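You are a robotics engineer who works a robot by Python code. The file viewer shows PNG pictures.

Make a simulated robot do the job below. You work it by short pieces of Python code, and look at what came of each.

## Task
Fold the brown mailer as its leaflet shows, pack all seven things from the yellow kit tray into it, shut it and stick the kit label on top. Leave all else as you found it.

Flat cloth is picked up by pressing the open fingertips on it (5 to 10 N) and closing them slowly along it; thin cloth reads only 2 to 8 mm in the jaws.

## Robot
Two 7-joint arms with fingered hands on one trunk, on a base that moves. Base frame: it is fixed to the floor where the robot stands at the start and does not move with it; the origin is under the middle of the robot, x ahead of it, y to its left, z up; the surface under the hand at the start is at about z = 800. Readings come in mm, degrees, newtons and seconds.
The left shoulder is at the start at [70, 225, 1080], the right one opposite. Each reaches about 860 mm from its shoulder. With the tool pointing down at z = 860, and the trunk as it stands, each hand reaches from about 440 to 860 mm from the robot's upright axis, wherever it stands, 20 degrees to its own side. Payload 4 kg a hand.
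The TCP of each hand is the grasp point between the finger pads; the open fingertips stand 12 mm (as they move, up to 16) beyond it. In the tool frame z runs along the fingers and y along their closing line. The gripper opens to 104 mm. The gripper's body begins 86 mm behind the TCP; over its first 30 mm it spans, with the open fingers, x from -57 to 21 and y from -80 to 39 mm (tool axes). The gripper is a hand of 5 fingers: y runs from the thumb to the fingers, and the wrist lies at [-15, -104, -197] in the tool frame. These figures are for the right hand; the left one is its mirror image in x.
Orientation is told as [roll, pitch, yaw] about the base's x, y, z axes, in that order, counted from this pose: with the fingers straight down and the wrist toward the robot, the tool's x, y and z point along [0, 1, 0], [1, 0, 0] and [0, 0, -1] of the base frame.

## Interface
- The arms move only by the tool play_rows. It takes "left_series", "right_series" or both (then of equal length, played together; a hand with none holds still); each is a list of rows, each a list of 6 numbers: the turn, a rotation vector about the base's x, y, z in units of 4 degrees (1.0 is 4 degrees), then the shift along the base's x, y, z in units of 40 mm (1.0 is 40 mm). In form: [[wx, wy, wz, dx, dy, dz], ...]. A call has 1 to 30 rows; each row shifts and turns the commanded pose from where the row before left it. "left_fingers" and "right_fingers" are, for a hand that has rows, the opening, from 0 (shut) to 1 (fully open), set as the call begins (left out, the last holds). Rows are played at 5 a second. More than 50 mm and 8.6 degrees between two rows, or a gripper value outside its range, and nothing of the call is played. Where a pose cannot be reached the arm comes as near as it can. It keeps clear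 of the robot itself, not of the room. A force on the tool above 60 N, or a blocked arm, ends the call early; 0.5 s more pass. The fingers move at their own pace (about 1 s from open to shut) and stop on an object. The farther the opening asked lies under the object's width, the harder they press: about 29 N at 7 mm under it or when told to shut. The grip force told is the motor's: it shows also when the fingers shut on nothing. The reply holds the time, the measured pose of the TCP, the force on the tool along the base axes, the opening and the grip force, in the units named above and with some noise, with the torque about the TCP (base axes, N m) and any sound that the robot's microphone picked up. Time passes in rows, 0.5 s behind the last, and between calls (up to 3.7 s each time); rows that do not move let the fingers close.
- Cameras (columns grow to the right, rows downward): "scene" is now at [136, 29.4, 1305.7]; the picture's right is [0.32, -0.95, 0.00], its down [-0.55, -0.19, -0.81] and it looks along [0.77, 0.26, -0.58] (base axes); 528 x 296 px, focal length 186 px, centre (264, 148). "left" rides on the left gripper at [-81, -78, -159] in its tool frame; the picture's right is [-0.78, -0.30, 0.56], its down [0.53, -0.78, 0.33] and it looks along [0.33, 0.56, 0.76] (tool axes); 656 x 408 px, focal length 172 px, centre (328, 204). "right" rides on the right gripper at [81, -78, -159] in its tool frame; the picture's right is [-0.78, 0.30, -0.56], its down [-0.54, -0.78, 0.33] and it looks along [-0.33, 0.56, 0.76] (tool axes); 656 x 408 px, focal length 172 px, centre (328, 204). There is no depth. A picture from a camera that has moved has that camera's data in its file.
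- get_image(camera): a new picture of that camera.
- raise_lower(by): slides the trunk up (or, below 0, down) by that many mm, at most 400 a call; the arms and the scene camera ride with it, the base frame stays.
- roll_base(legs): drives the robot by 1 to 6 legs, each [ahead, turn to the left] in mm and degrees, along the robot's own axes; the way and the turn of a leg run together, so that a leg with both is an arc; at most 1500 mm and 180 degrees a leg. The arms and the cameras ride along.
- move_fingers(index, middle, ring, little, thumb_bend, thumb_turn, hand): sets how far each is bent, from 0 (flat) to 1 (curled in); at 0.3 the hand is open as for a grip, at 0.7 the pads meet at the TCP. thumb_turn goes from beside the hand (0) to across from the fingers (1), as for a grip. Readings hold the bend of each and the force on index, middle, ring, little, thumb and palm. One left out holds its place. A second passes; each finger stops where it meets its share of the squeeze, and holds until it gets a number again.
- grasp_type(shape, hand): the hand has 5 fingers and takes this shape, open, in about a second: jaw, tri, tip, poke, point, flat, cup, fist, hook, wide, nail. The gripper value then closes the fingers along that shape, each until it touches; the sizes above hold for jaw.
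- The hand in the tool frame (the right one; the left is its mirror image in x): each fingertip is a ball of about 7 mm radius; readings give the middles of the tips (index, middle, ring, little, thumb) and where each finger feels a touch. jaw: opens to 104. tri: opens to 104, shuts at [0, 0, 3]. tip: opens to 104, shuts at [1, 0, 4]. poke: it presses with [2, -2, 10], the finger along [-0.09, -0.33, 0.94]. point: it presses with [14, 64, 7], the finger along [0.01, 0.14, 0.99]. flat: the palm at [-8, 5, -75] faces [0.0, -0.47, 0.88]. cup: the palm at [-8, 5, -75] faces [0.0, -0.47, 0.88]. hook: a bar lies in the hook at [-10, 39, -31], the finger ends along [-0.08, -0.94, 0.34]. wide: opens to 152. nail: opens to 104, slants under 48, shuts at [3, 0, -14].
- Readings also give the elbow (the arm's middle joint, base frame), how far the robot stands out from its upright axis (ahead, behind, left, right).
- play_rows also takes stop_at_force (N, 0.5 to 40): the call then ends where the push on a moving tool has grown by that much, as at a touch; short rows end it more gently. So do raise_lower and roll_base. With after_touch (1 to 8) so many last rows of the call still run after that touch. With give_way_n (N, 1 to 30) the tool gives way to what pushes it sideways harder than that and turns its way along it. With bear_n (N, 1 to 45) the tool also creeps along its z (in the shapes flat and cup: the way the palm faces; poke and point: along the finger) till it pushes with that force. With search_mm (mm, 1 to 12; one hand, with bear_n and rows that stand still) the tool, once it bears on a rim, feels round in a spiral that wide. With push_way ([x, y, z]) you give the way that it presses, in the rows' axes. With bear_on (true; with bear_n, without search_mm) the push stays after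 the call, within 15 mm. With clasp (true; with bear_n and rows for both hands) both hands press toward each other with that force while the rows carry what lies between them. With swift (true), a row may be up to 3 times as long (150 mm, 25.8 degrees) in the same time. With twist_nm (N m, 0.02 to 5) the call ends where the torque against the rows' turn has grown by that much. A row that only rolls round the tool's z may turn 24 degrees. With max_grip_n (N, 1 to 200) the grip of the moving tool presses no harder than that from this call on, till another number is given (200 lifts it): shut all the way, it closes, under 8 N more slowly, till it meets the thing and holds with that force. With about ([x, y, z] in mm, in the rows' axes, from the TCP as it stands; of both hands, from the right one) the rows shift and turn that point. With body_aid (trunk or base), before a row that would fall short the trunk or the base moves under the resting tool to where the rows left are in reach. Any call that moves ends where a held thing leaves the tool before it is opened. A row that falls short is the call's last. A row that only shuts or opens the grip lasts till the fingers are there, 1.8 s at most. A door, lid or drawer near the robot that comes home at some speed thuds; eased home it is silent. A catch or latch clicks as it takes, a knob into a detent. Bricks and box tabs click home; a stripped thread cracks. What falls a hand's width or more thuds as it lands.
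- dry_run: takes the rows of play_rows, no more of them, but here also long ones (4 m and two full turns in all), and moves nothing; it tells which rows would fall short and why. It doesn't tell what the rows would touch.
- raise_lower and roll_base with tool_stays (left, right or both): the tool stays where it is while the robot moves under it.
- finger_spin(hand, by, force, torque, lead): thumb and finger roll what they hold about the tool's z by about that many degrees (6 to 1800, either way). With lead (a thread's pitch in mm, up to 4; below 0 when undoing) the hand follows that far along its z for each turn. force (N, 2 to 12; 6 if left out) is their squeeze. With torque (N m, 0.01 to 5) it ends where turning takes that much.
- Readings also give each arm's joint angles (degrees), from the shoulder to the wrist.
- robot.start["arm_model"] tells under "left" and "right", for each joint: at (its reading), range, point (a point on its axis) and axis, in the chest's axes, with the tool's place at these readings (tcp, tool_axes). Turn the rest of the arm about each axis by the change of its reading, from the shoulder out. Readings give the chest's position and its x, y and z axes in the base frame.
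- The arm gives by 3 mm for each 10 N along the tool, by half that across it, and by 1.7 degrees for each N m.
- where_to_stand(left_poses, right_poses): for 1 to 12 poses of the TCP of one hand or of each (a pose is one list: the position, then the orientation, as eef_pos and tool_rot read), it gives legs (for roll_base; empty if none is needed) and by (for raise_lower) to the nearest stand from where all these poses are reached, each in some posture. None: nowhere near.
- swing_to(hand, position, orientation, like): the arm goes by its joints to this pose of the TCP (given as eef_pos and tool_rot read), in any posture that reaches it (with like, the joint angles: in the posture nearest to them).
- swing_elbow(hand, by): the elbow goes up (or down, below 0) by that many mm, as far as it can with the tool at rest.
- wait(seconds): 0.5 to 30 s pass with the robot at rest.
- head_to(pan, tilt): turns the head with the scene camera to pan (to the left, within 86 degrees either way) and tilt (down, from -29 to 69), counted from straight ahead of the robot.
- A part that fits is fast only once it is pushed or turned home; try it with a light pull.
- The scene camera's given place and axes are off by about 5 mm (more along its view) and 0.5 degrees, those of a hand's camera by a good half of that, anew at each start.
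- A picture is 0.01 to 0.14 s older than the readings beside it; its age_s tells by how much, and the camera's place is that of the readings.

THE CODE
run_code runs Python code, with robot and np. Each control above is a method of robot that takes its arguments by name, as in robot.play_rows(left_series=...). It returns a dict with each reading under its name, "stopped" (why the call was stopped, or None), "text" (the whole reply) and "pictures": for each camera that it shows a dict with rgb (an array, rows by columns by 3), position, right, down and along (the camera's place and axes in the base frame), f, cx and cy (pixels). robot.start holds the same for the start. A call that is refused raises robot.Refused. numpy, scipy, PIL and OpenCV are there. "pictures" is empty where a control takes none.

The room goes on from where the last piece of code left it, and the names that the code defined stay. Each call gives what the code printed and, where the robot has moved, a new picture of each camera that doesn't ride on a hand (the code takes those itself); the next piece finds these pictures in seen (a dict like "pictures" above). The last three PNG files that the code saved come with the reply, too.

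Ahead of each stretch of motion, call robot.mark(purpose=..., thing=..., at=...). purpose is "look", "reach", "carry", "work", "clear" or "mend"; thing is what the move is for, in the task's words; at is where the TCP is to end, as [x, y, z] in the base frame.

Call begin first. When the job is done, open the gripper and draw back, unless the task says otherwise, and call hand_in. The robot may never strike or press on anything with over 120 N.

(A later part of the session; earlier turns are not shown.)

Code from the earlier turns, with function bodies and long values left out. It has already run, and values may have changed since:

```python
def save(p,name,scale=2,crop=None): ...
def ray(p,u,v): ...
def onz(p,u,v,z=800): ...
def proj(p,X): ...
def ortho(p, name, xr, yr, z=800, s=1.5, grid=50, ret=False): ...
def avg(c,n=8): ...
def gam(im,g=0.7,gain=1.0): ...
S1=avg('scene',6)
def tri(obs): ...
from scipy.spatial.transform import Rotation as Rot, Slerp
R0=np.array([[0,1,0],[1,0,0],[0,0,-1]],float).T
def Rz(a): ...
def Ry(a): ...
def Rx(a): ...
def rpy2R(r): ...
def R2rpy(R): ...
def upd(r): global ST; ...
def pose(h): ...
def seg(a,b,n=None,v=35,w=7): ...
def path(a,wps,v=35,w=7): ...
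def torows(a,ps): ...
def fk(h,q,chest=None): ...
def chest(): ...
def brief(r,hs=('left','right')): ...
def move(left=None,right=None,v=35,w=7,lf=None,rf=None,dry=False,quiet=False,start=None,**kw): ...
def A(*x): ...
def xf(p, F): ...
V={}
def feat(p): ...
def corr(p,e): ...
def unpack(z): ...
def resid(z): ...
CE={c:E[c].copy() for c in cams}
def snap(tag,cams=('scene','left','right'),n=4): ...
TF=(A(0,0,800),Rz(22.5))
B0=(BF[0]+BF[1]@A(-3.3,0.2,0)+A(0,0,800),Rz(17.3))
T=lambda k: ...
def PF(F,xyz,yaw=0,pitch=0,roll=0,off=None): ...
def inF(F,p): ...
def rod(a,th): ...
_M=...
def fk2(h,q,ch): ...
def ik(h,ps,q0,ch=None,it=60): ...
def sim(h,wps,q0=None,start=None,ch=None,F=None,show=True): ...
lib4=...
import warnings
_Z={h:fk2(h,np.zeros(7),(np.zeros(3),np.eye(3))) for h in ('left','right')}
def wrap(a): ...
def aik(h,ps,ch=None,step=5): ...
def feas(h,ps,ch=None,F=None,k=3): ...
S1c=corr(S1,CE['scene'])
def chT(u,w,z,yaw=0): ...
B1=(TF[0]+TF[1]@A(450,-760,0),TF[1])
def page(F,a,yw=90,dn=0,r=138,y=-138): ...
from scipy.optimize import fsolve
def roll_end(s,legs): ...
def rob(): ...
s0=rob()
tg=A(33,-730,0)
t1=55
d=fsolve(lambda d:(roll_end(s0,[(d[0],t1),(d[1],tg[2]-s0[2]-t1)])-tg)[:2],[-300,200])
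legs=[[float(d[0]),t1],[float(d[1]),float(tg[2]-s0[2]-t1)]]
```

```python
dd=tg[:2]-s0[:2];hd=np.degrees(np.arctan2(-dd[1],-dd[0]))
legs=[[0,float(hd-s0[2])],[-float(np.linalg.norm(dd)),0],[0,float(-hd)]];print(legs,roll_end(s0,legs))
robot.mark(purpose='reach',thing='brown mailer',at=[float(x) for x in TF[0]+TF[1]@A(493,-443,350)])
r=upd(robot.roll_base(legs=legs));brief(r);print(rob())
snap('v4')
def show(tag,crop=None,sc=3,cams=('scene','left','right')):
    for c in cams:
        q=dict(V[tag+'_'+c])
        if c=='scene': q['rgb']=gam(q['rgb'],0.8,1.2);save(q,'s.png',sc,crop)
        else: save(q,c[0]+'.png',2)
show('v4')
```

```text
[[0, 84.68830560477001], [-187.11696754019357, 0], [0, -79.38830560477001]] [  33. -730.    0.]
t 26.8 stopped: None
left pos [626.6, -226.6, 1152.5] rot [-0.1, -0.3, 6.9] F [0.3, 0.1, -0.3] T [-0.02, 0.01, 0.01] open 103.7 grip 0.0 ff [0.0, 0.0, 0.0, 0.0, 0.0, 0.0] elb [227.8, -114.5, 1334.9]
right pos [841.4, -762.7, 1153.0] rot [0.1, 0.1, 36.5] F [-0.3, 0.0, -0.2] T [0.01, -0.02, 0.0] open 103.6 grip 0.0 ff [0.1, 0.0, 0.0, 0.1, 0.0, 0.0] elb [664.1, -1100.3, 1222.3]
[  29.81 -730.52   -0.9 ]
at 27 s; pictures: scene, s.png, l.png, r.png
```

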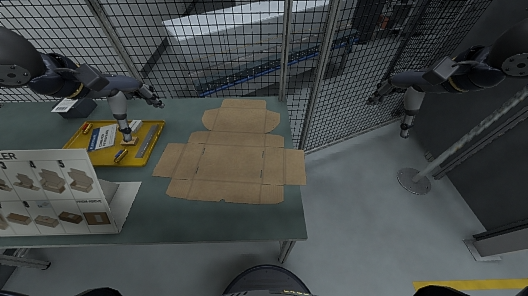

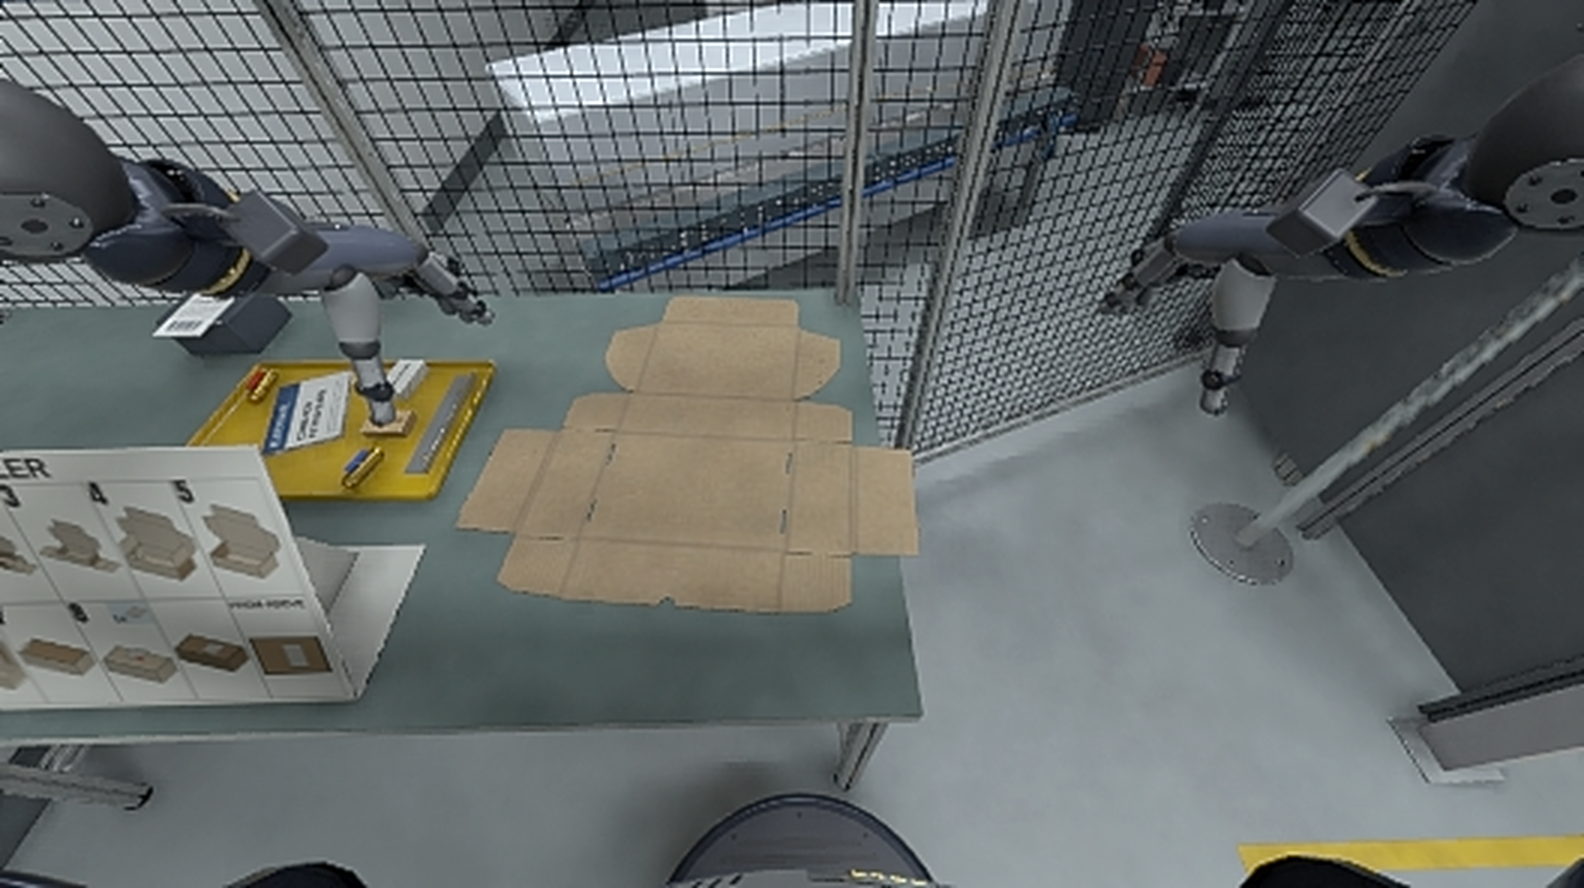

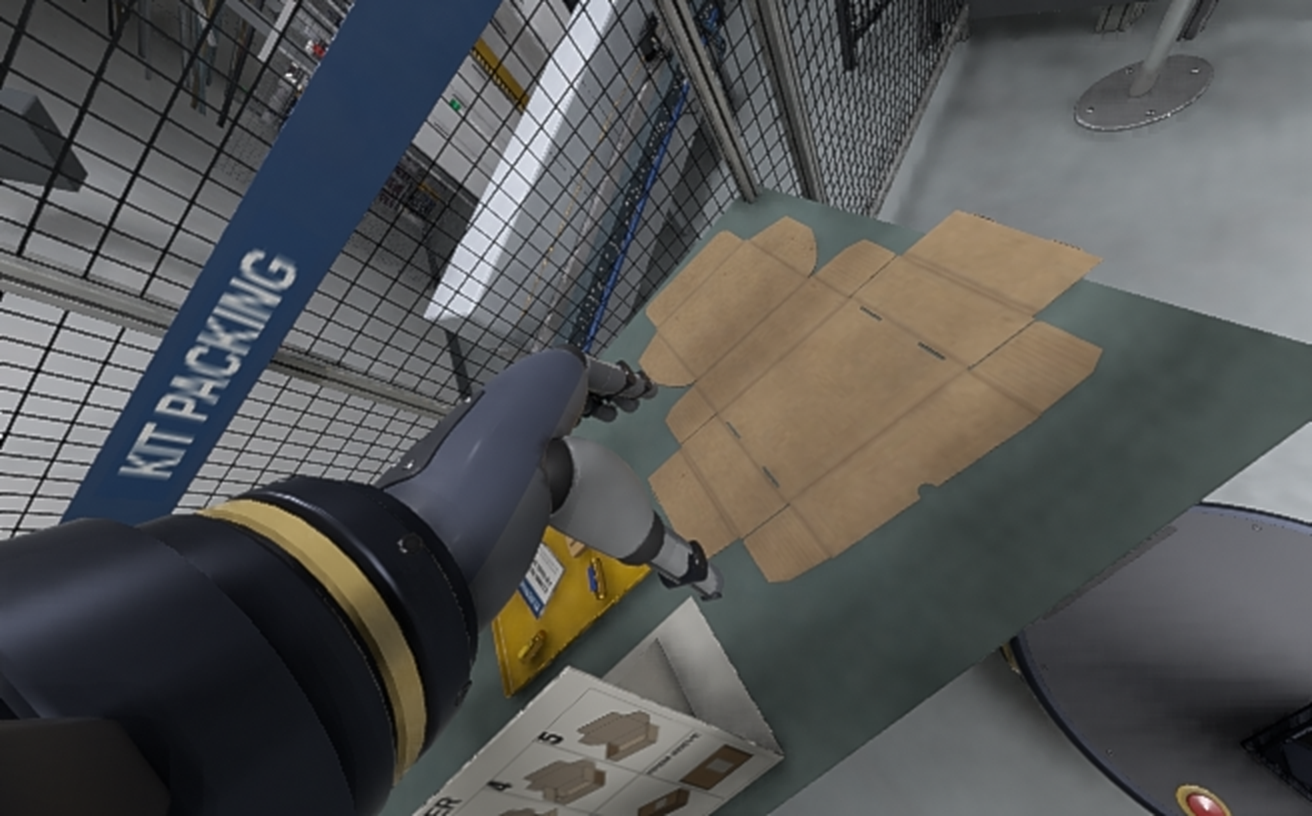

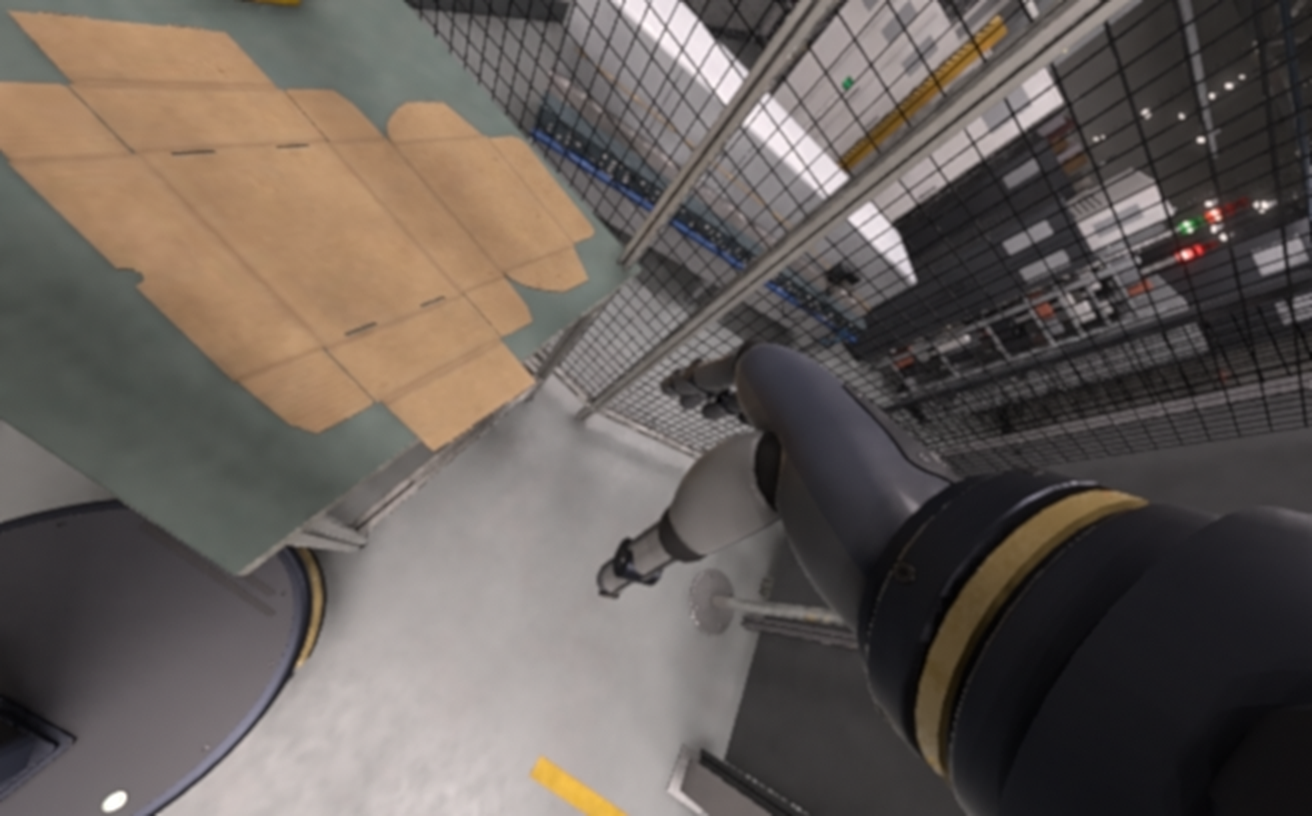

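```python
def leafdist(p):
    p=inF(TF,p);a=A(327,0,0);d=A(151,0,262);t=np.clip((p-a)@d/(d@d),0,1);c=a+t*d;c[1]=np.clip(p[1],-249,172);return np.linalg.norm(p-c)
def armclear(h,q,ch=None):
    p,R,Pj,_=fk2(h,q,ch or chest());s=1 if h=='right' else -1
    pts=[(Pj[1]+(Pj[3]-Pj[1])*t,58) for t in np.linspace(0,1,8)]+[(Pj[3]+(Pj[5]-Pj[3])*t,52) for t in np.linspace(0,1,10)]
    pts+=[(p+R@A(s*x,y,z),rr) for x,y,z,rr in [(81,-78,-159,35),(-15,-50,-125,45),(-15,0,-80,45),(0,-60,0,12),(-10,60,0,25),(-15,50,-45,35)]]
    return min(leafdist(c)-rr for c,rr in pts),p
def jswing(h,q1,n=10):
    q0=np.array(ST[h+'_joint angles'])
    for t in np.linspace(0,1,n+1):
        c,p=armclear(h,q0+(q1-q0)*t);print('   %.1f clear %.0f'%(t,c),np.round(inF(TF,p)))
Lh=PF(B0,(-30,10,70),-10)
o,L=aik('left',Lh,step=10)
for m,q,e,w in o:
    if q[5]<0 and q[1]<90: print(round(m),np.round(q),np.round(inF(TF,e)),round(armclear('left',q)[0]))
d=move(left=[Lh],dry=True)
```

```text
20 [ 13.  -3.  -3. 105.   5. -82. -11.] [ 197. -524.  136.] 236
28 [ 14.   5.  -9. 105.  10. -81.  -3.] [ 201. -482.  138.] 224
35 [ 16.  12. -16. 105.  14. -80.   5.] [ 209. -441.  146.] 201
38 [ 18.  20. -23. 105.  18. -77.  13.] [ 219. -403.  161.] 174
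41 [ 22.  27. -31. 105.  22. -74.  21.] [ 232. -369.  181.] 152
44 [ 27.  33. -40. 105.  26. -71.  29.] [ 247. -339.  207.] 136
48 [ 34.  38. -50. 105.  29. -67.  37.] [ 264. -315.  237.] 125
52 [ 42.  43. -62. 105.  31. -63.  45.] [ 282. -297.  271.] 118
56 [ 52.  46. -75. 105.  33. -59.  52.] [ 301. -286.  307.] 114
58 [ 63.  47. -89. 105.  35. -54.  61.] [ 320. -282.  344.] 114
43 [  74.   46. -104.  105.   35.  -50.   69.] [ 338. -286.  382.] 120
30 [  85.   43. -117.  105.   35.  -45.   78.] [ 355. -297.  419.] 134
18 [  93.   39. -129.  105.   33.  -40.   88.] [ 371. -314.  454.] 152
7 [ 100.   33. -140.  105.   30.  -36.   99.] [ 384. -338.  486.] 173
5 [ 14. -18.  10. 105.  -4. -83. -27.] [ 198. -606.  152.] 237
13 [ 13. -10.   4. 105.   0. -83. -19.] [ 195. -566.  141.] 237
10 left hand would fall short: row 9, 10 (row 9: joint 1, 2 at its end (1 is at the shoulder); short by 20.0 mm and 0.0 degrees; another posture of the arm reaches the last pose; with body_aid the robot looks for a place from which the rows are in reach)
left fingertips at the last pose, as now bent (base frame): [[810.0, -313.0, 867.0], [808.0, -296.0, 866.0], [807.0, -279.0, 870.0], [802.0, -264.0, 889.0], [693.0, -322.0, 868.0]]
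at 27 s; pictures: scene
```

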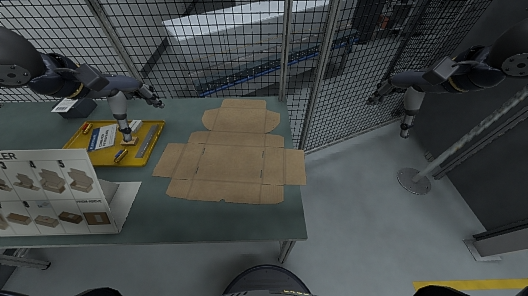

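```python
q1=A(63,47,-89,105,35,-54,61);jswing('left',q1)
def swing(h,ps,like=None):
    kw={} if like is None else {'like':[float(x) for x in like]}
    r=upd(robot.swing_to(hand=h,position=[float(x) for x in ps[0]],orientation=[float(x) for x in R2rpy(ps[1])],**kw));brief(r,(h,));print(r[h+'_joint angles']);return r
def mark(purpose,thing,ps): robot.mark(purpose=purpose,thing=thing,at=[float(round(x,1)) for x in (ps[0] if isinstance(ps,tuple) else ps)])
q0=np.array(ST['left_joint angles'])
if min(armclear('left',q0+(q1-q0)*t)[0] for t in np.linspace(0,1,11))>60:
    mark('reach','brown mailer',Lh)
    r=swing('left',Lh,q1)
    snap('v5');show('v5')
```

```text
0.0 clear 196 [ 491. -448.  352.]
   0.1 clear 151 [ 500. -400.  330.]
   0.2 clear 107 [ 506. -368.  299.]
   0.3 clear 67 [ 510. -353.  261.]
   0.4 clear 47 [ 517. -357.  220.]
   0.5 clear 55 [ 526. -379.  180.]
   0.6 clear 81 [ 536. -415.  145.]
   0.7 clear 95 [ 547. -459.  116.]
   0.8 clear 106 [ 557. -505.   95.]
   0.9 clear 112 [ 565. -547.   79.]
   1.0 clear 113 [ 575. -578.   69.]
at 27 s; pictures: none, as the robot has not moved
```

```python
Lm=PF(B0,(-30,-20,300),-10)
d=move(left=[Lm],dry=True)
mark('reach','brown mailer',Lh)
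r=move(left=[Lm]);print(r['left_joint angles'])
jswing('left',q1)
q0=np.array(ST['left_joint angles'])
if min(armclear('left',q0+(q1-q0)*t)[0] for t in np.linspace(0,1,11))>70:
    r=swing('left',Lh,q1)
snap('v5');show('v5')
```

```text
6 every row is in reach
left fingertips at the last pose, as now bent (base frame): [[819.0, -342.0, 1096.0], [817.0, -325.0, 1095.0], [816.0, -308.0, 1099.0], [811.0, -293.0, 1118.0], [702.0, -351.0, 1097.0]]
t 28.5 stopped: None
left pos [760.0, -342.8, 1098.3] rot [0.0, -0.1, 7.4] F [0.3, -0.7, -0.6] T [0.01, 0.01, 0.0] open 103.7 grip 0.0 ff [0.0, 0.0, 0.0, 0.1, 0.0, 0.0] elb [419.2, -174.1, 1417.1]
  >> left joints allow a turn about the tool's z of: [90.0, -30.0]
[-49.9, 143.5, 48.2, 114.7, 76.1, -44.8, 69.6]
   0.0 clear 312 [ 570. -608.  299.]
   0.1 clear 229 [ 600. -477.  324.]
   0.2 clear 136 [ 593. -361.  332.]
   0.3 clear 59 [ 567. -275.  313.]
   0.4 clear -1 [ 540. -231.  267.]
   0.5 clear -4 [ 524. -229.  208.]
   0.6 clear -26 [ 524. -267.  149.]
   0.7 clear 27 [ 536. -335.  103.]
   0.8 clear 77 [ 552. -419.   76.]
   0.9 clear 103 [ 565. -505.   66.]
   1.0 clear 114 [ 574. -579.   69.]
at 29 s; pictures: scene, s.png, l.png, r.png
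```

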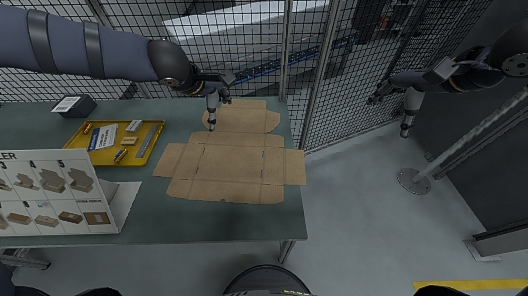

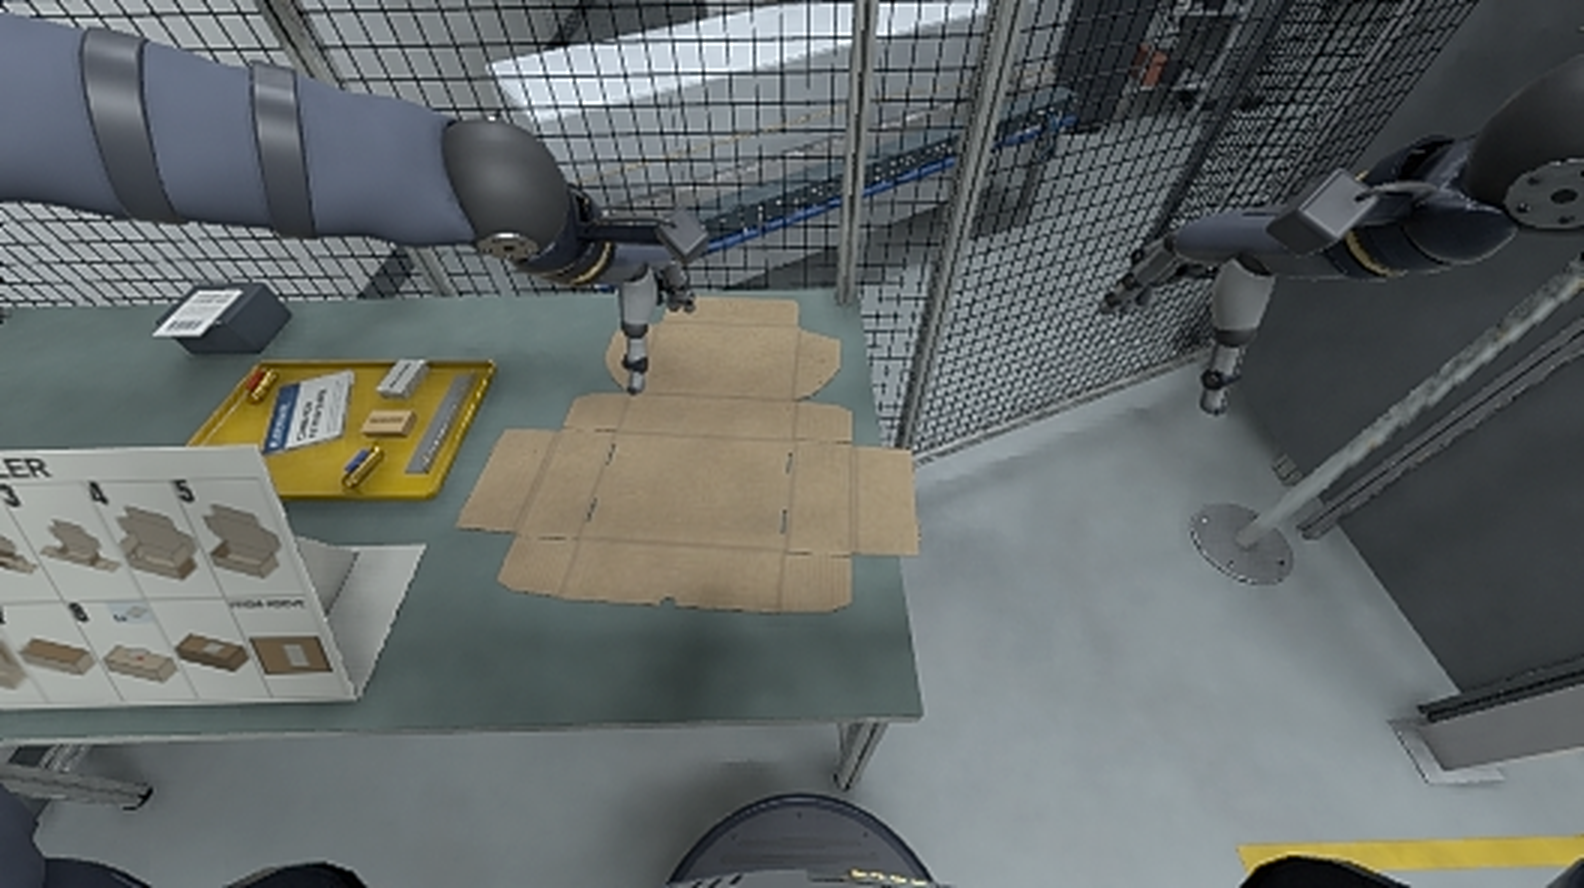

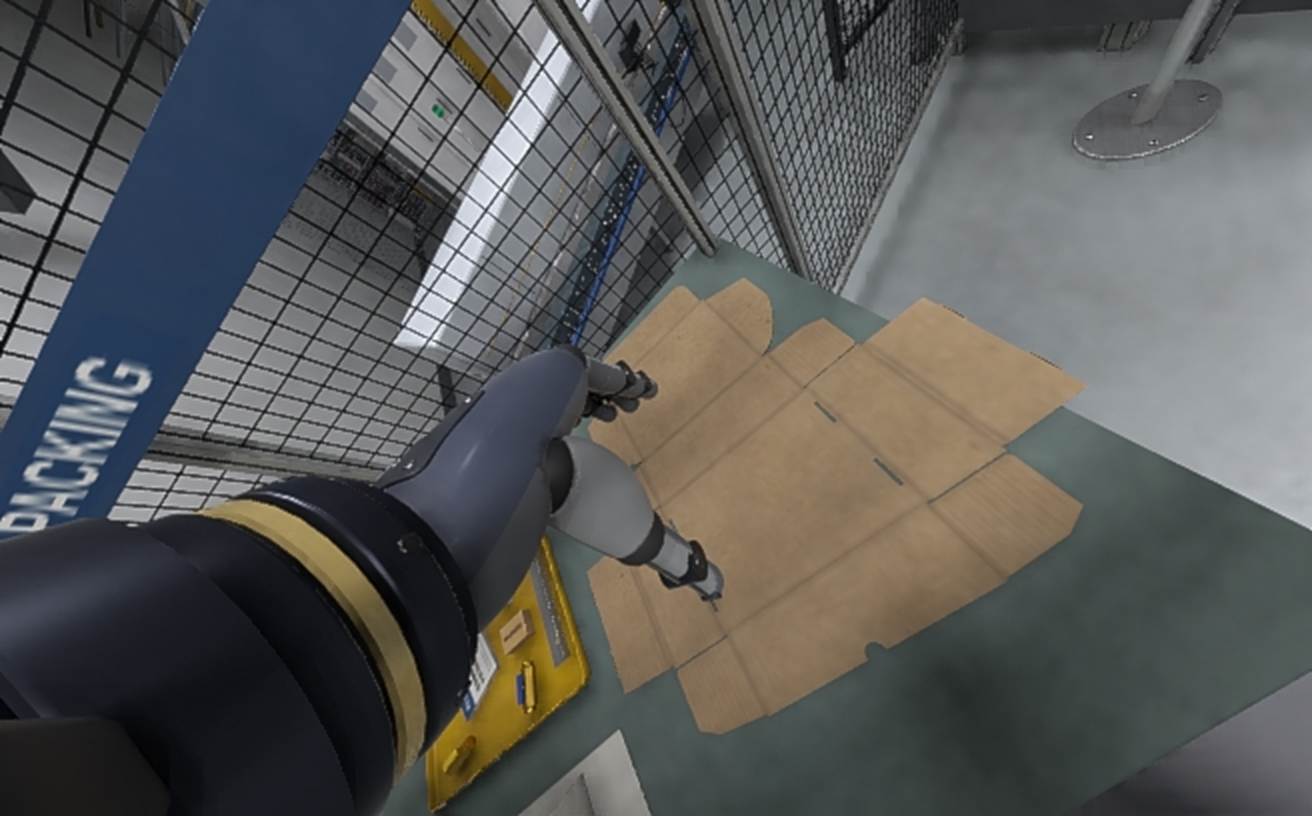

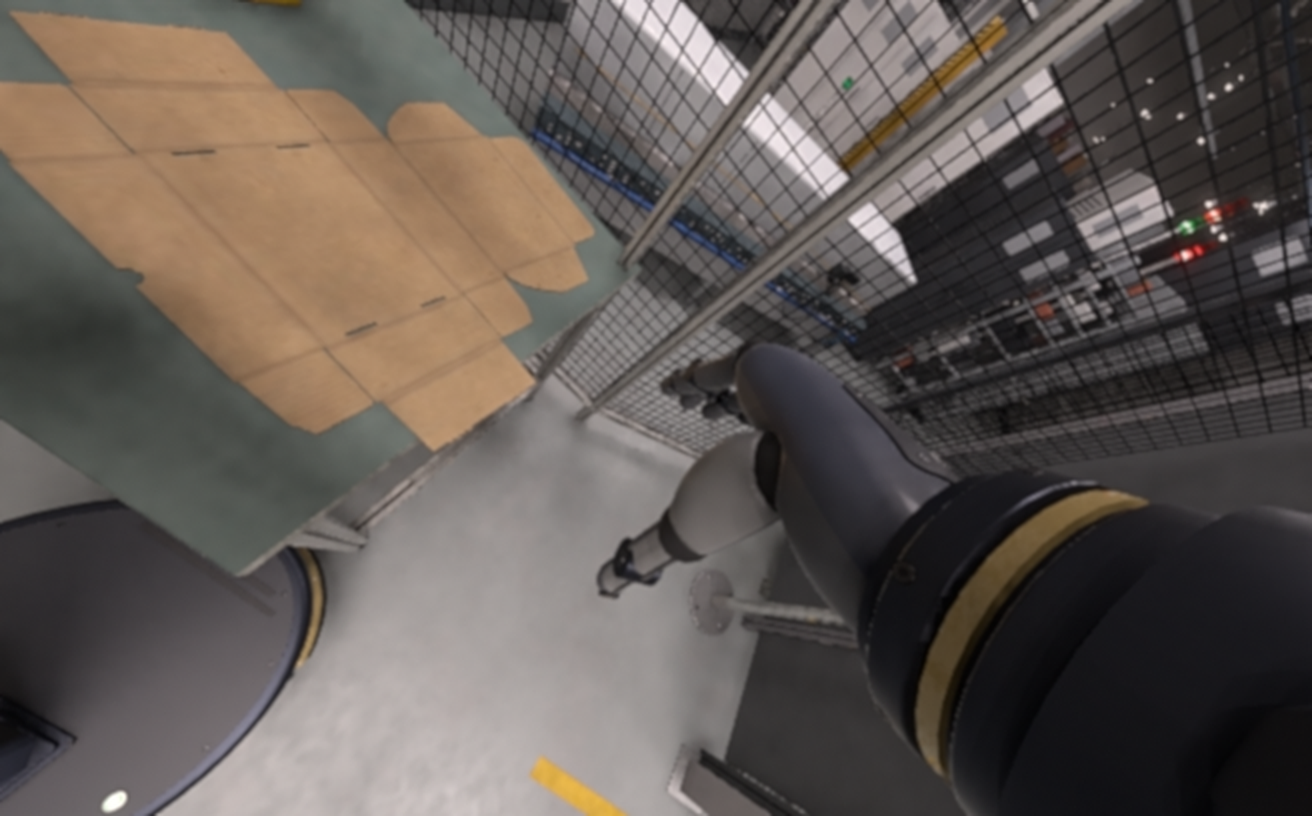

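```python
q0=np.array(ST['left_joint angles']);p0=pose('left')[0];res=[]
for z in (70,130,200,260):
  for y in (10,-30):
    ps=PF(B0,(-30,y,z),-10)
    for m,q,e,w in aik('left',ps,step=10)[0]:
        if q[5]<0 and q[1]<85 and m>15:
            cs=[armclear('left',q0+(q-q0)*t) for t in np.linspace(0,1,11)]
            dv=ps[0]-p0;dev=max(np.linalg.norm(c[1]-p0-dv*np.clip((c[1]-p0)@dv/(dv@dv),0,1)) for c in cs)
            res.append((min(c[0] for c in cs),dev,z,y,m,q,inF(TF,e)))
for z in (70,130,200,260):
    for x in sorted([x for x in res if x[2]==z],key=lambda x:-x[0])[:5]: print('clear %.0f dev %.0f z %d y %d m %.0f'%x[:5],np.round(x[5]),np.round(x[6]))
```

```text
clear -12 dev 381 z 70 y -30 m 33 [  82.   38. -114.  105.   34.  -50.   80.] [ 371. -321.  407.]
clear -16 dev 383 z 70 y -30 m 45 [  73.   40. -102.  105.   34.  -54.   72.] [ 355. -311.  370.]
clear -16 dev 367 z 70 y 10 m 18 [  93.   39. -129.  105.   33.  -40.   88.] [ 370. -314.  454.]
clear -18 dev 373 z 70 y 10 m 30 [  85.   43. -117.  105.   35.  -45.   78.] [ 355. -297.  419.]
clear -19 dev 408 z 70 y 10 m 28 [ 14.   5.  -9. 105.  10. -81.  -3.] [ 201. -482.  138.]
clear 3 dev 358 z 130 y 10 m 43 [  83.   48. -104.  110.   43.  -54.   66.] [ 337. -277.  418.]
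clear 2 dev 365 z 130 y -30 m 51 [ 70.  43. -88. 110.  40. -64.  62.] [ 343. -299.  365.]
clear 0 dev 367 z 130 y -30 m 46 [ 59.  42. -75. 110.  37. -69.  55.] [ 329. -304.  324.]
clear -3 dev 371 z 130 y -30 m 41 [ 49.  39. -62. 110.  34. -74.  48.] [ 313. -316.  285.]
clear -4 dev 357 z 130 y 10 m 56 [ 71.  49. -89. 110.  42. -59.  59.] [ 323. -273.  377.]
clear 22 dev 340 z 200 y 10 m 43 [  93.   50. -104.  114.   54.  -58.   63.] [ 333. -270.  460.]
clear 21 dev 348 z 200 y -30 m 47 [  90.   44. -100.  114.   52.  -62.   67.] [ 356. -296.  449.]
clear 20 dev 349 z 200 y -30 m 46 [ 79.  44. -87. 114.  49. -69.  61.] [ 350. -293.  405.]
clear 19 dev 334 z 200 y 10 m 29 [ 105.   47. -118.  114.   55.  -51.   69.] [ 338. -281.  503.]
clear 17 dev 337 z 200 y 10 m 44 [ 68.  49. -73. 114.  49. -71.  51.] [ 320. -272.  371.]
clear 48 dev 323 z 260 y 10 m 43 [ 102.   50. -104.  115.   64.  -61.   60.] [ 327. -269.  494.]
clear 47 dev 339 z 260 y -30 m 48 [ 98.  44. -99. 114.  61. -65.  64.] [ 352. -294.  485.]
clear 45 dev 316 z 260 y 10 m 29 [ 113.   47. -118.  115.   66.  -53.   64.] [ 326. -280.  538.]
clear 44 dev 323 z 260 y 10 m 47 [ 89.  51. -88. 115.  60. -68.  55.] [ 328. -266.  449.]
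clear 44 dev 342 z 260 y -30 m 42 [ 87.  44. -85. 114.  58. -73.  59.] [ 353. -293.  441.]
at 29 s; pictures: none, as the robot has not moved
```

```python
from scipy.optimize import minimize
def legstats(qa,qb,n=11):
    cs=[armclear('left',qa+(qb-qa)*t) for t in np.linspace(0,1,n)];P_=np.array([c[1] for c in cs]);dv=P_[-1]-P_[0]
    dev=max(np.linalg.norm(c-P_[0]-dv*np.clip((c-P_[0])@dv/(dv@dv+1e-9),0,1)) for c in P_)
    return min(c[0] for c in cs),dev,np.linalg.norm(np.diff(P_,axis=0),axis=1).sum(),min(P_[0,2],P_[-1,2])-P_[:,2].min(),P_
q1=A(63,47,-89,105,35,-54,61)
def cost(qm):
    a=legstats(q0,qm,7);b=legstats(qm,q1,7)
    return a[2]+b[2]+20*max(0,110-a[0])+20*max(0,110-b[0])+10*max(0,a[1]-130)+10*max(0,b[1]-130)+20*max(0,qm[3]-132)+1.0*(np.abs(qm-q0).sum()+np.abs(qm-q1).sum())
s=minimize(cost,(q0+q1)/2+A(0,0,0,15,0,0,0),method='Powell',options=dict(maxfev=900))
qm=s.x;print(np.round(qm),s.fun)
for a in (legstats(q0,qm),legstats(qm,q1)): print(np.round(a[:4]));print(np.round([inF(TF,x) for x in a[4][::2]]))
p,R,Pj,_=fk2('left',qm,chest());print(R2rpy(R),inF(TF,Pj[3]),inF(TF,Pj[5]))
```

```text
[ 17.  85. -18. 127.  76. -43.  70.] 1033.569597557102
[109.  96. 337.   0.]
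[[ 570. -608.  299.]
 [ 576. -498.  328.]
 [ 557. -422.  334.]
 [ 532. -393.  320.]
 [ 516. -414.  298.]
 [ 506. -478.  285.]]
[114.  22. 256.   0.]
[[ 506. -478.  285.]
 [ 523. -481.  233.]
 [ 537. -503.  181.]
 [ 547. -533.  134.]
 [ 558. -561.   96.]
 [ 574. -579.   69.]]
[-39.99   3.56  33.66] [ 133.88 -178.61  423.35] [ 385.51 -360.5   433.14]
at 29 s; pictures: none, as the robot has not moved
```

```python
r=swing('left',(p,R),qm)
qn=np.array(ST['left_joint angles']);a=legstats(qn,q1);print(np.round(a[:4]))
if a[0]>70 and a[1]<150: r=swing('left',Lh,q1)
snap('v6');show('v6')
```

```text
t 31.4 stopped: None
left pos [651.5, -248.1, 1085.9] rot [-40.0, 3.6, 33.4] F [-0.6, -0.8, -0.3] T [0.01, 0.0, -0.02] open 103.7 grip 0.2 ff [0.1, 0.1, 0.0, 0.0, 0.0, 0.0] elb [194.2, -115.8, 1219.6]
[16.9, 84.8, -17.8, 127.4, 76.6, -43.4, 69.3]
[113.  22. 257.   0.]
t 33.9 stopped: None
left pos [751.5, -315.5, 870.0] rot [0.1, 0.0, 7.5] F [0.1, -0.4, 0.2] T [0.01, -0.02, 0.01] open 103.7 grip 0.0 ff [0.0, 0.1, 0.1, 0.1, 0.0, 0.0] elb [399.6, -139.9, 1133.8]
[60.0, 46.7, -85.0, 105.6, 34.0, -56.2, 58.5]
at 34 s; pictures: scene, s.png, l.png, r.png
```

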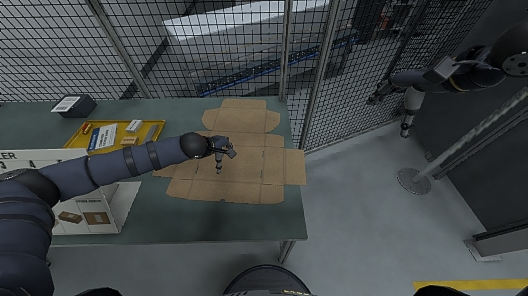

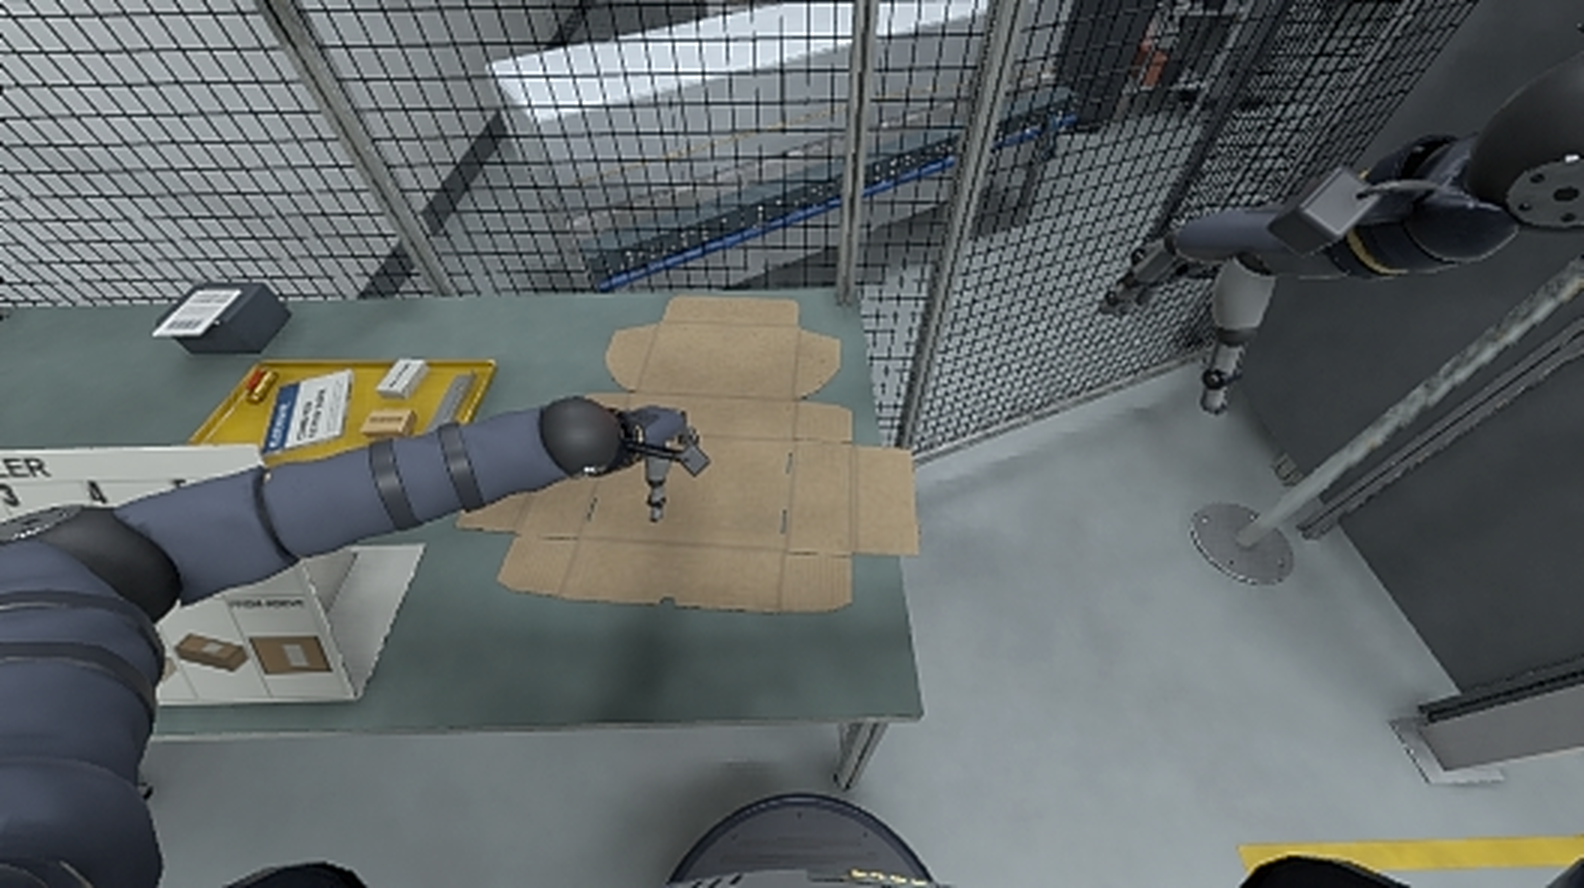

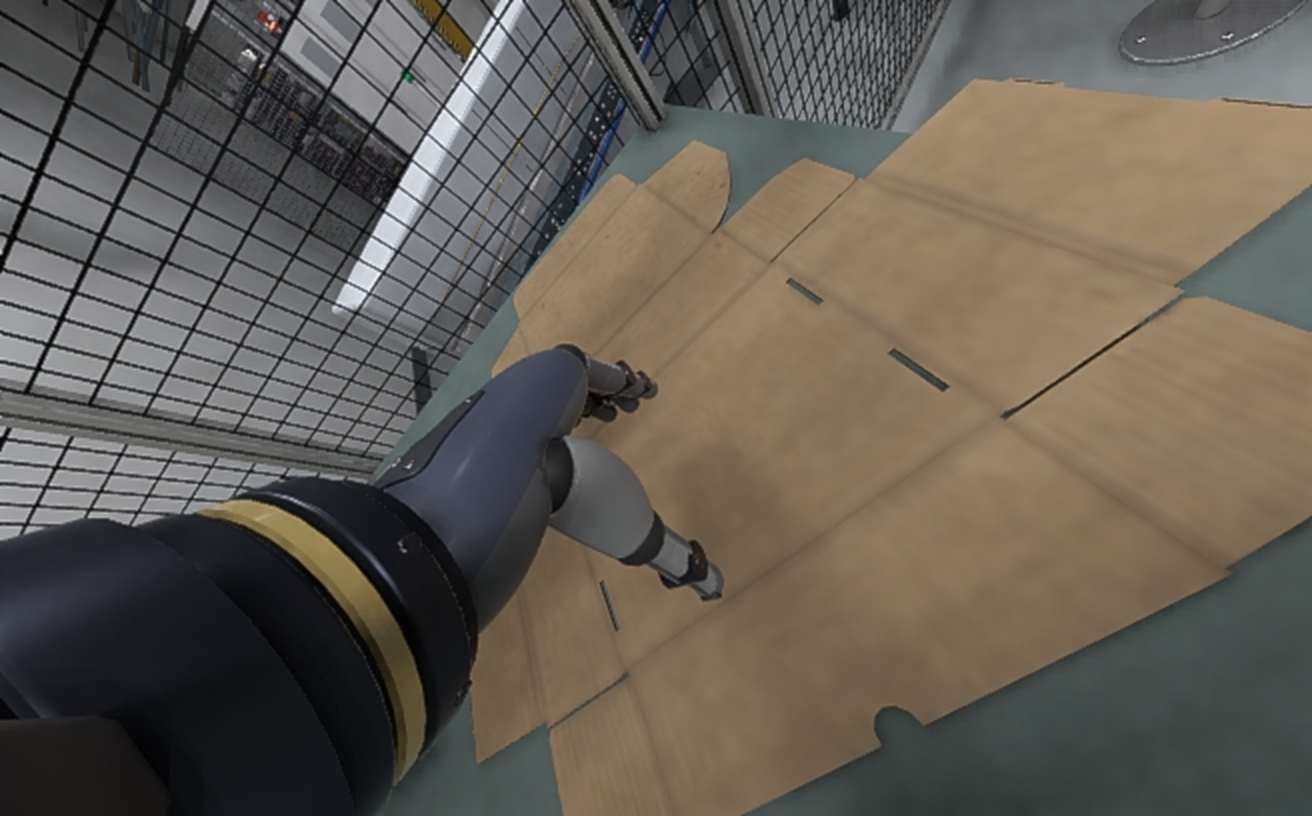

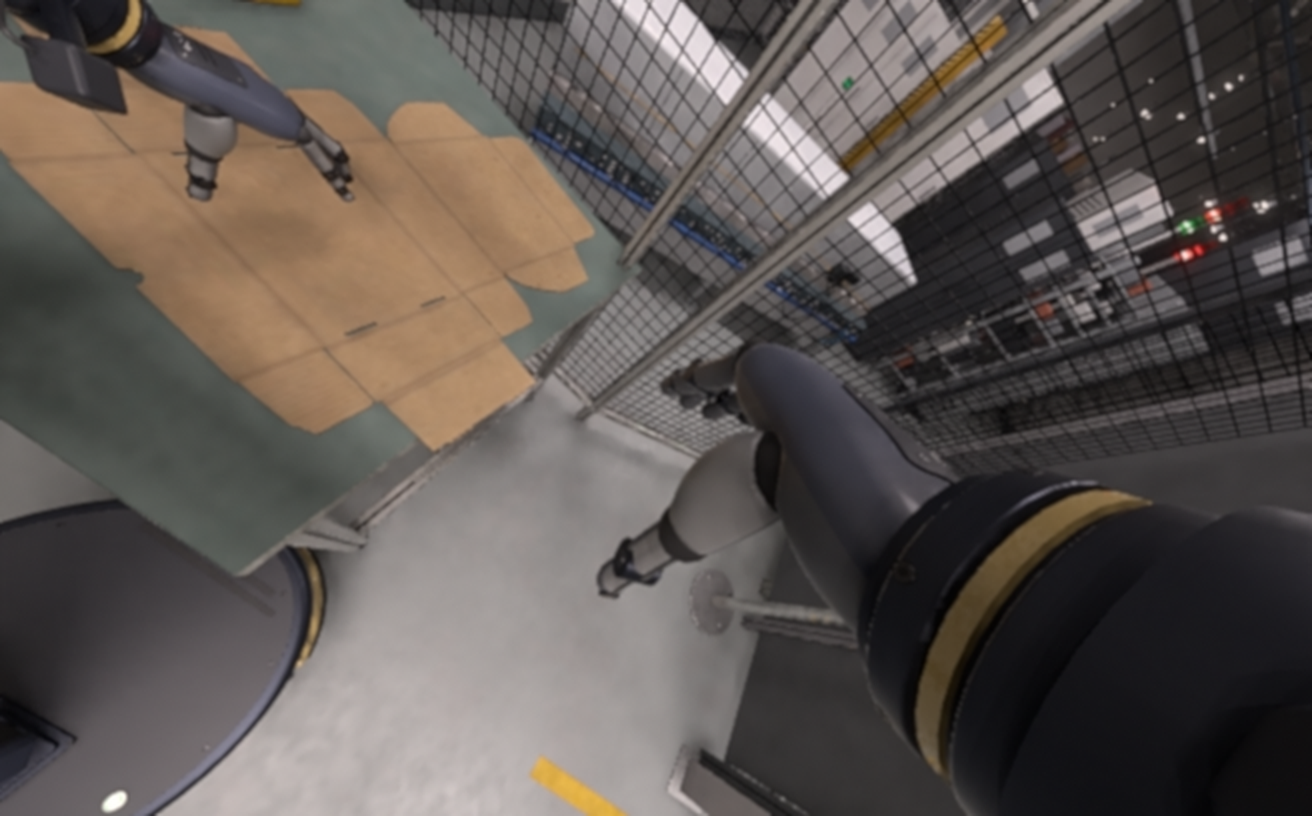

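```python
def handview(p,h,name,xt=0,st=None,s=4):
    st=st or ST;tp=np.array(st[h+'_eef_pos']);R=rpy2R(st[h+'_tool_rot'])
    # frame: X=-tool z (up), Y=-tool y, Z= +-tool x
    F=(tp,np.stack([-R[:,2],-R[:,1],np.cross(R[:,2],R[:,1])],1))
    q=dict(p);q['rgb']=gam(p['rgb'],0.7,1.3)
    ortho(xf(q,F),name,(-30,260),(-110,170),z=-xt,s=s,grid=20)
handview(V['v6_right'],'left','a.png',xt=-6)
q=dict(V['v6_scene']);q['rgb']=gam(q['rgb'],.7,1.3);save(q,'b.png',9,(150,115,270,195))
print(ST['left_fingertips'])
B1=(TF[0]+TF[1]@A(455,-762,0),TF[1])
d=move(left=[PF(B0,(-22,10,12),-10),PF(B1,(-22,10,12),-10)],dry=True)
feas('left',PF(B1,(-22,10,12),-10),(chest()[0]-A(0,0,50),chest()[1]))
```

```text
[[-5.9, 57.5, 3.1], [11.0, 59.1, 4.4], [27.6, 60.0, 0.3], [43.1, 56.5, -18.4], [0.6, -58.9, 2.2]]
9 every row is in reach
left fingertips at the last pose, as now bent (base frame): [[747.0, -523.0, 809.0], [744.0, -507.0, 808.0], [742.0, -490.0, 812.0], [736.0, -476.0, 831.0], [631.0, -542.0, 810.0]]
  L=368 n=58 wrist [ 333. -719.  209.]
     margin 33 [  74.   17. -113.  117.   26.  -82.  106.] elb [ 409. -433.  302.]
     margin 17 [  91.    6. -130.  117. -147.   71.  -54.] elb [ 432. -492.  396.]
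at 34 s; pictures: scene, a.png, b.png
```

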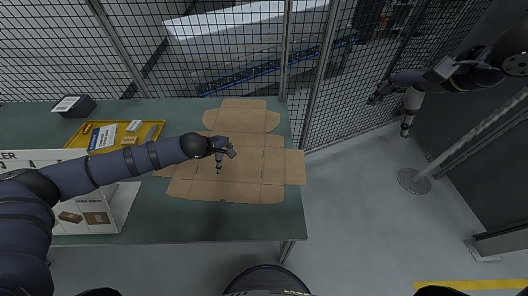

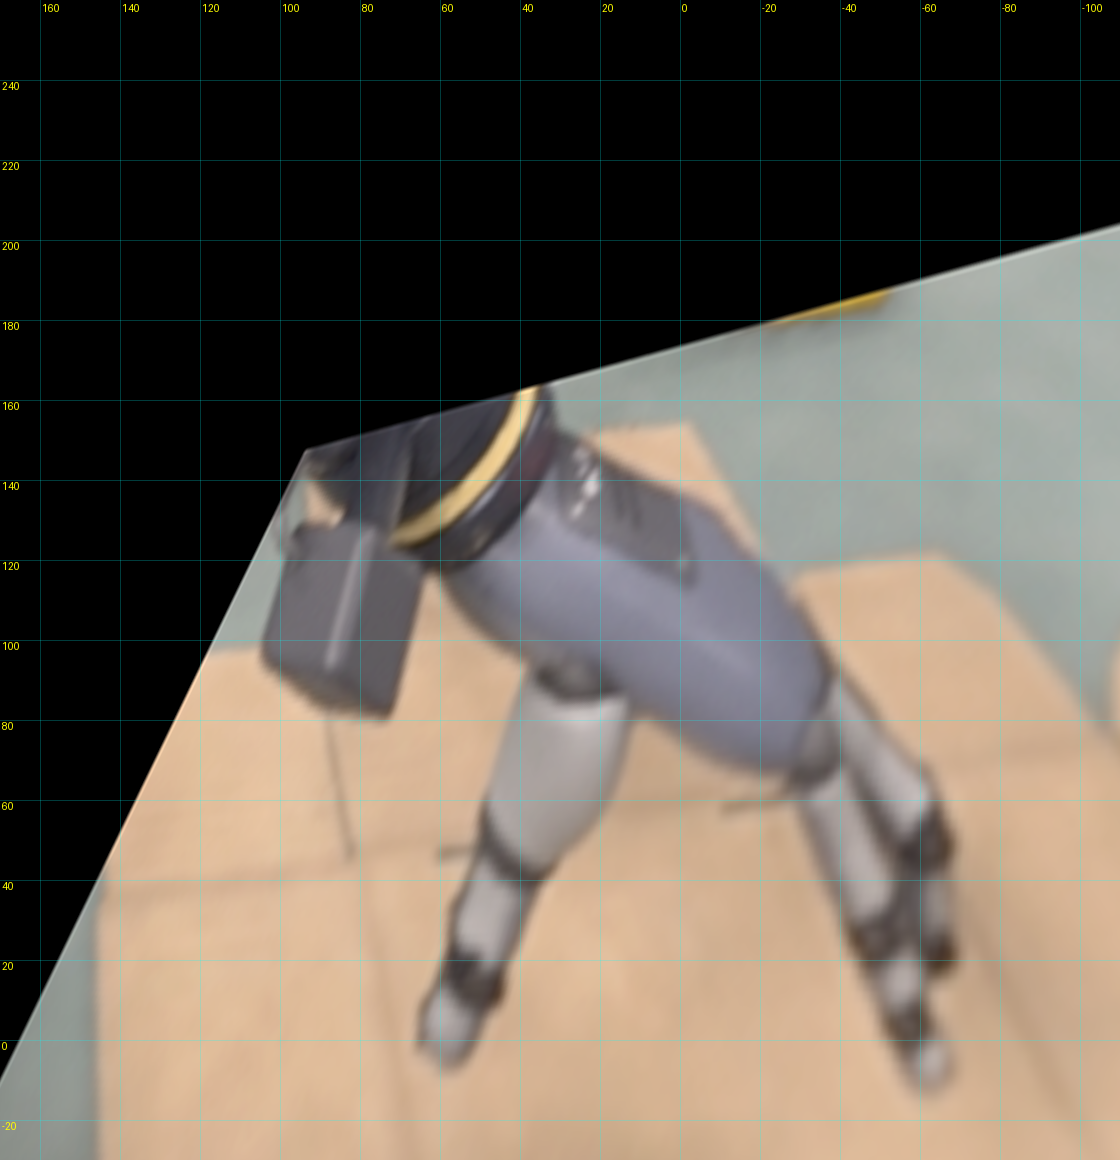

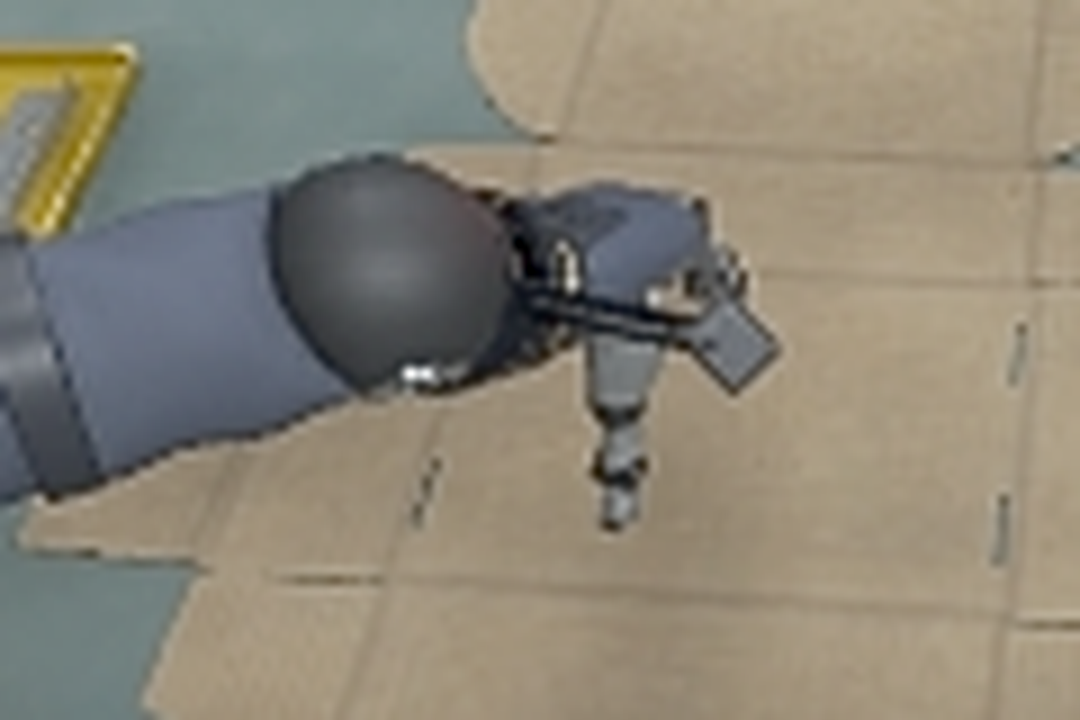

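```python
Lp=PF(B0,(-22,10,5),-10)
mark('reach','brown mailer',PF(B0,(-22,10,11),-10))
r=upd(robot.raise_lower(by=-45));brief(r);print(r['chest position'])
r=move(left=[Lp+(8,)],stop_at_force=3)
print(inF(B0,pose('left')[0]),r['left_fingertips'])
```

```text
t 35.1 stopped: None
left pos [751.9, -316.6, 825.9] rot [0.0, 0.0, 7.6] F [0.8, -0.4, 0.0] T [0.03, 0.02, 0.01] open 103.7 grip 0.2 ff [0.1, 0.1, 0.1, 0.2, 0.0, 0.0] elb [397.9, -141.0, 1092.6]
right pos [840.4, -761.2, 1108.4] rot [0.1, 0.1, 36.5] F [-0.2, -0.3, -0.6] T [0.0, 0.0, 0.04] open 103.6 grip 0.1 ff [0.0, 0.1, 0.0, 0.0, 0.1, 0.1] elb [663.0, -1100.6, 1178.1]
[305.8, -664.0, 1207.8]
t 36.9 stopped: stopped in row 6 (left hand): the force on the tool changed by as much as was asked; the commanded pose now lies on the row's line, as far along as the tool got
left pos [757.6, -314.5, 814.0] rot [-0.1, -0.2, 7.0] F [0.1, 0.5, 0.9] T [0.04, -0.04, 0.03] open 103.8 grip 0.1 ff [0.0, 0.6, 0.0, 0.0, 0.1, 0.0] elb [403.2, -145.1, 1085.4]
  >> left_touch: [-, [7.6, 62.1, 12.0], -, -, -]
  >> left joints allow a turn about the tool's z of: [190.0, -140.0]
  >> stopped in row 6 (left hand): the force on the tool changed by as much as was asked; the commanded pose now lies on the row's line, as far along as the tool got
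[-25.02  10.11  14.  ] [[-5.9, 57.5, 3.1], [11.0, 59.1, 4.4], [27.6, 60.0, 0.3], [43.1, 56.5, -18.4], [0.6, -58.9, 2.2]]
at 37 s; pictures: scene
```

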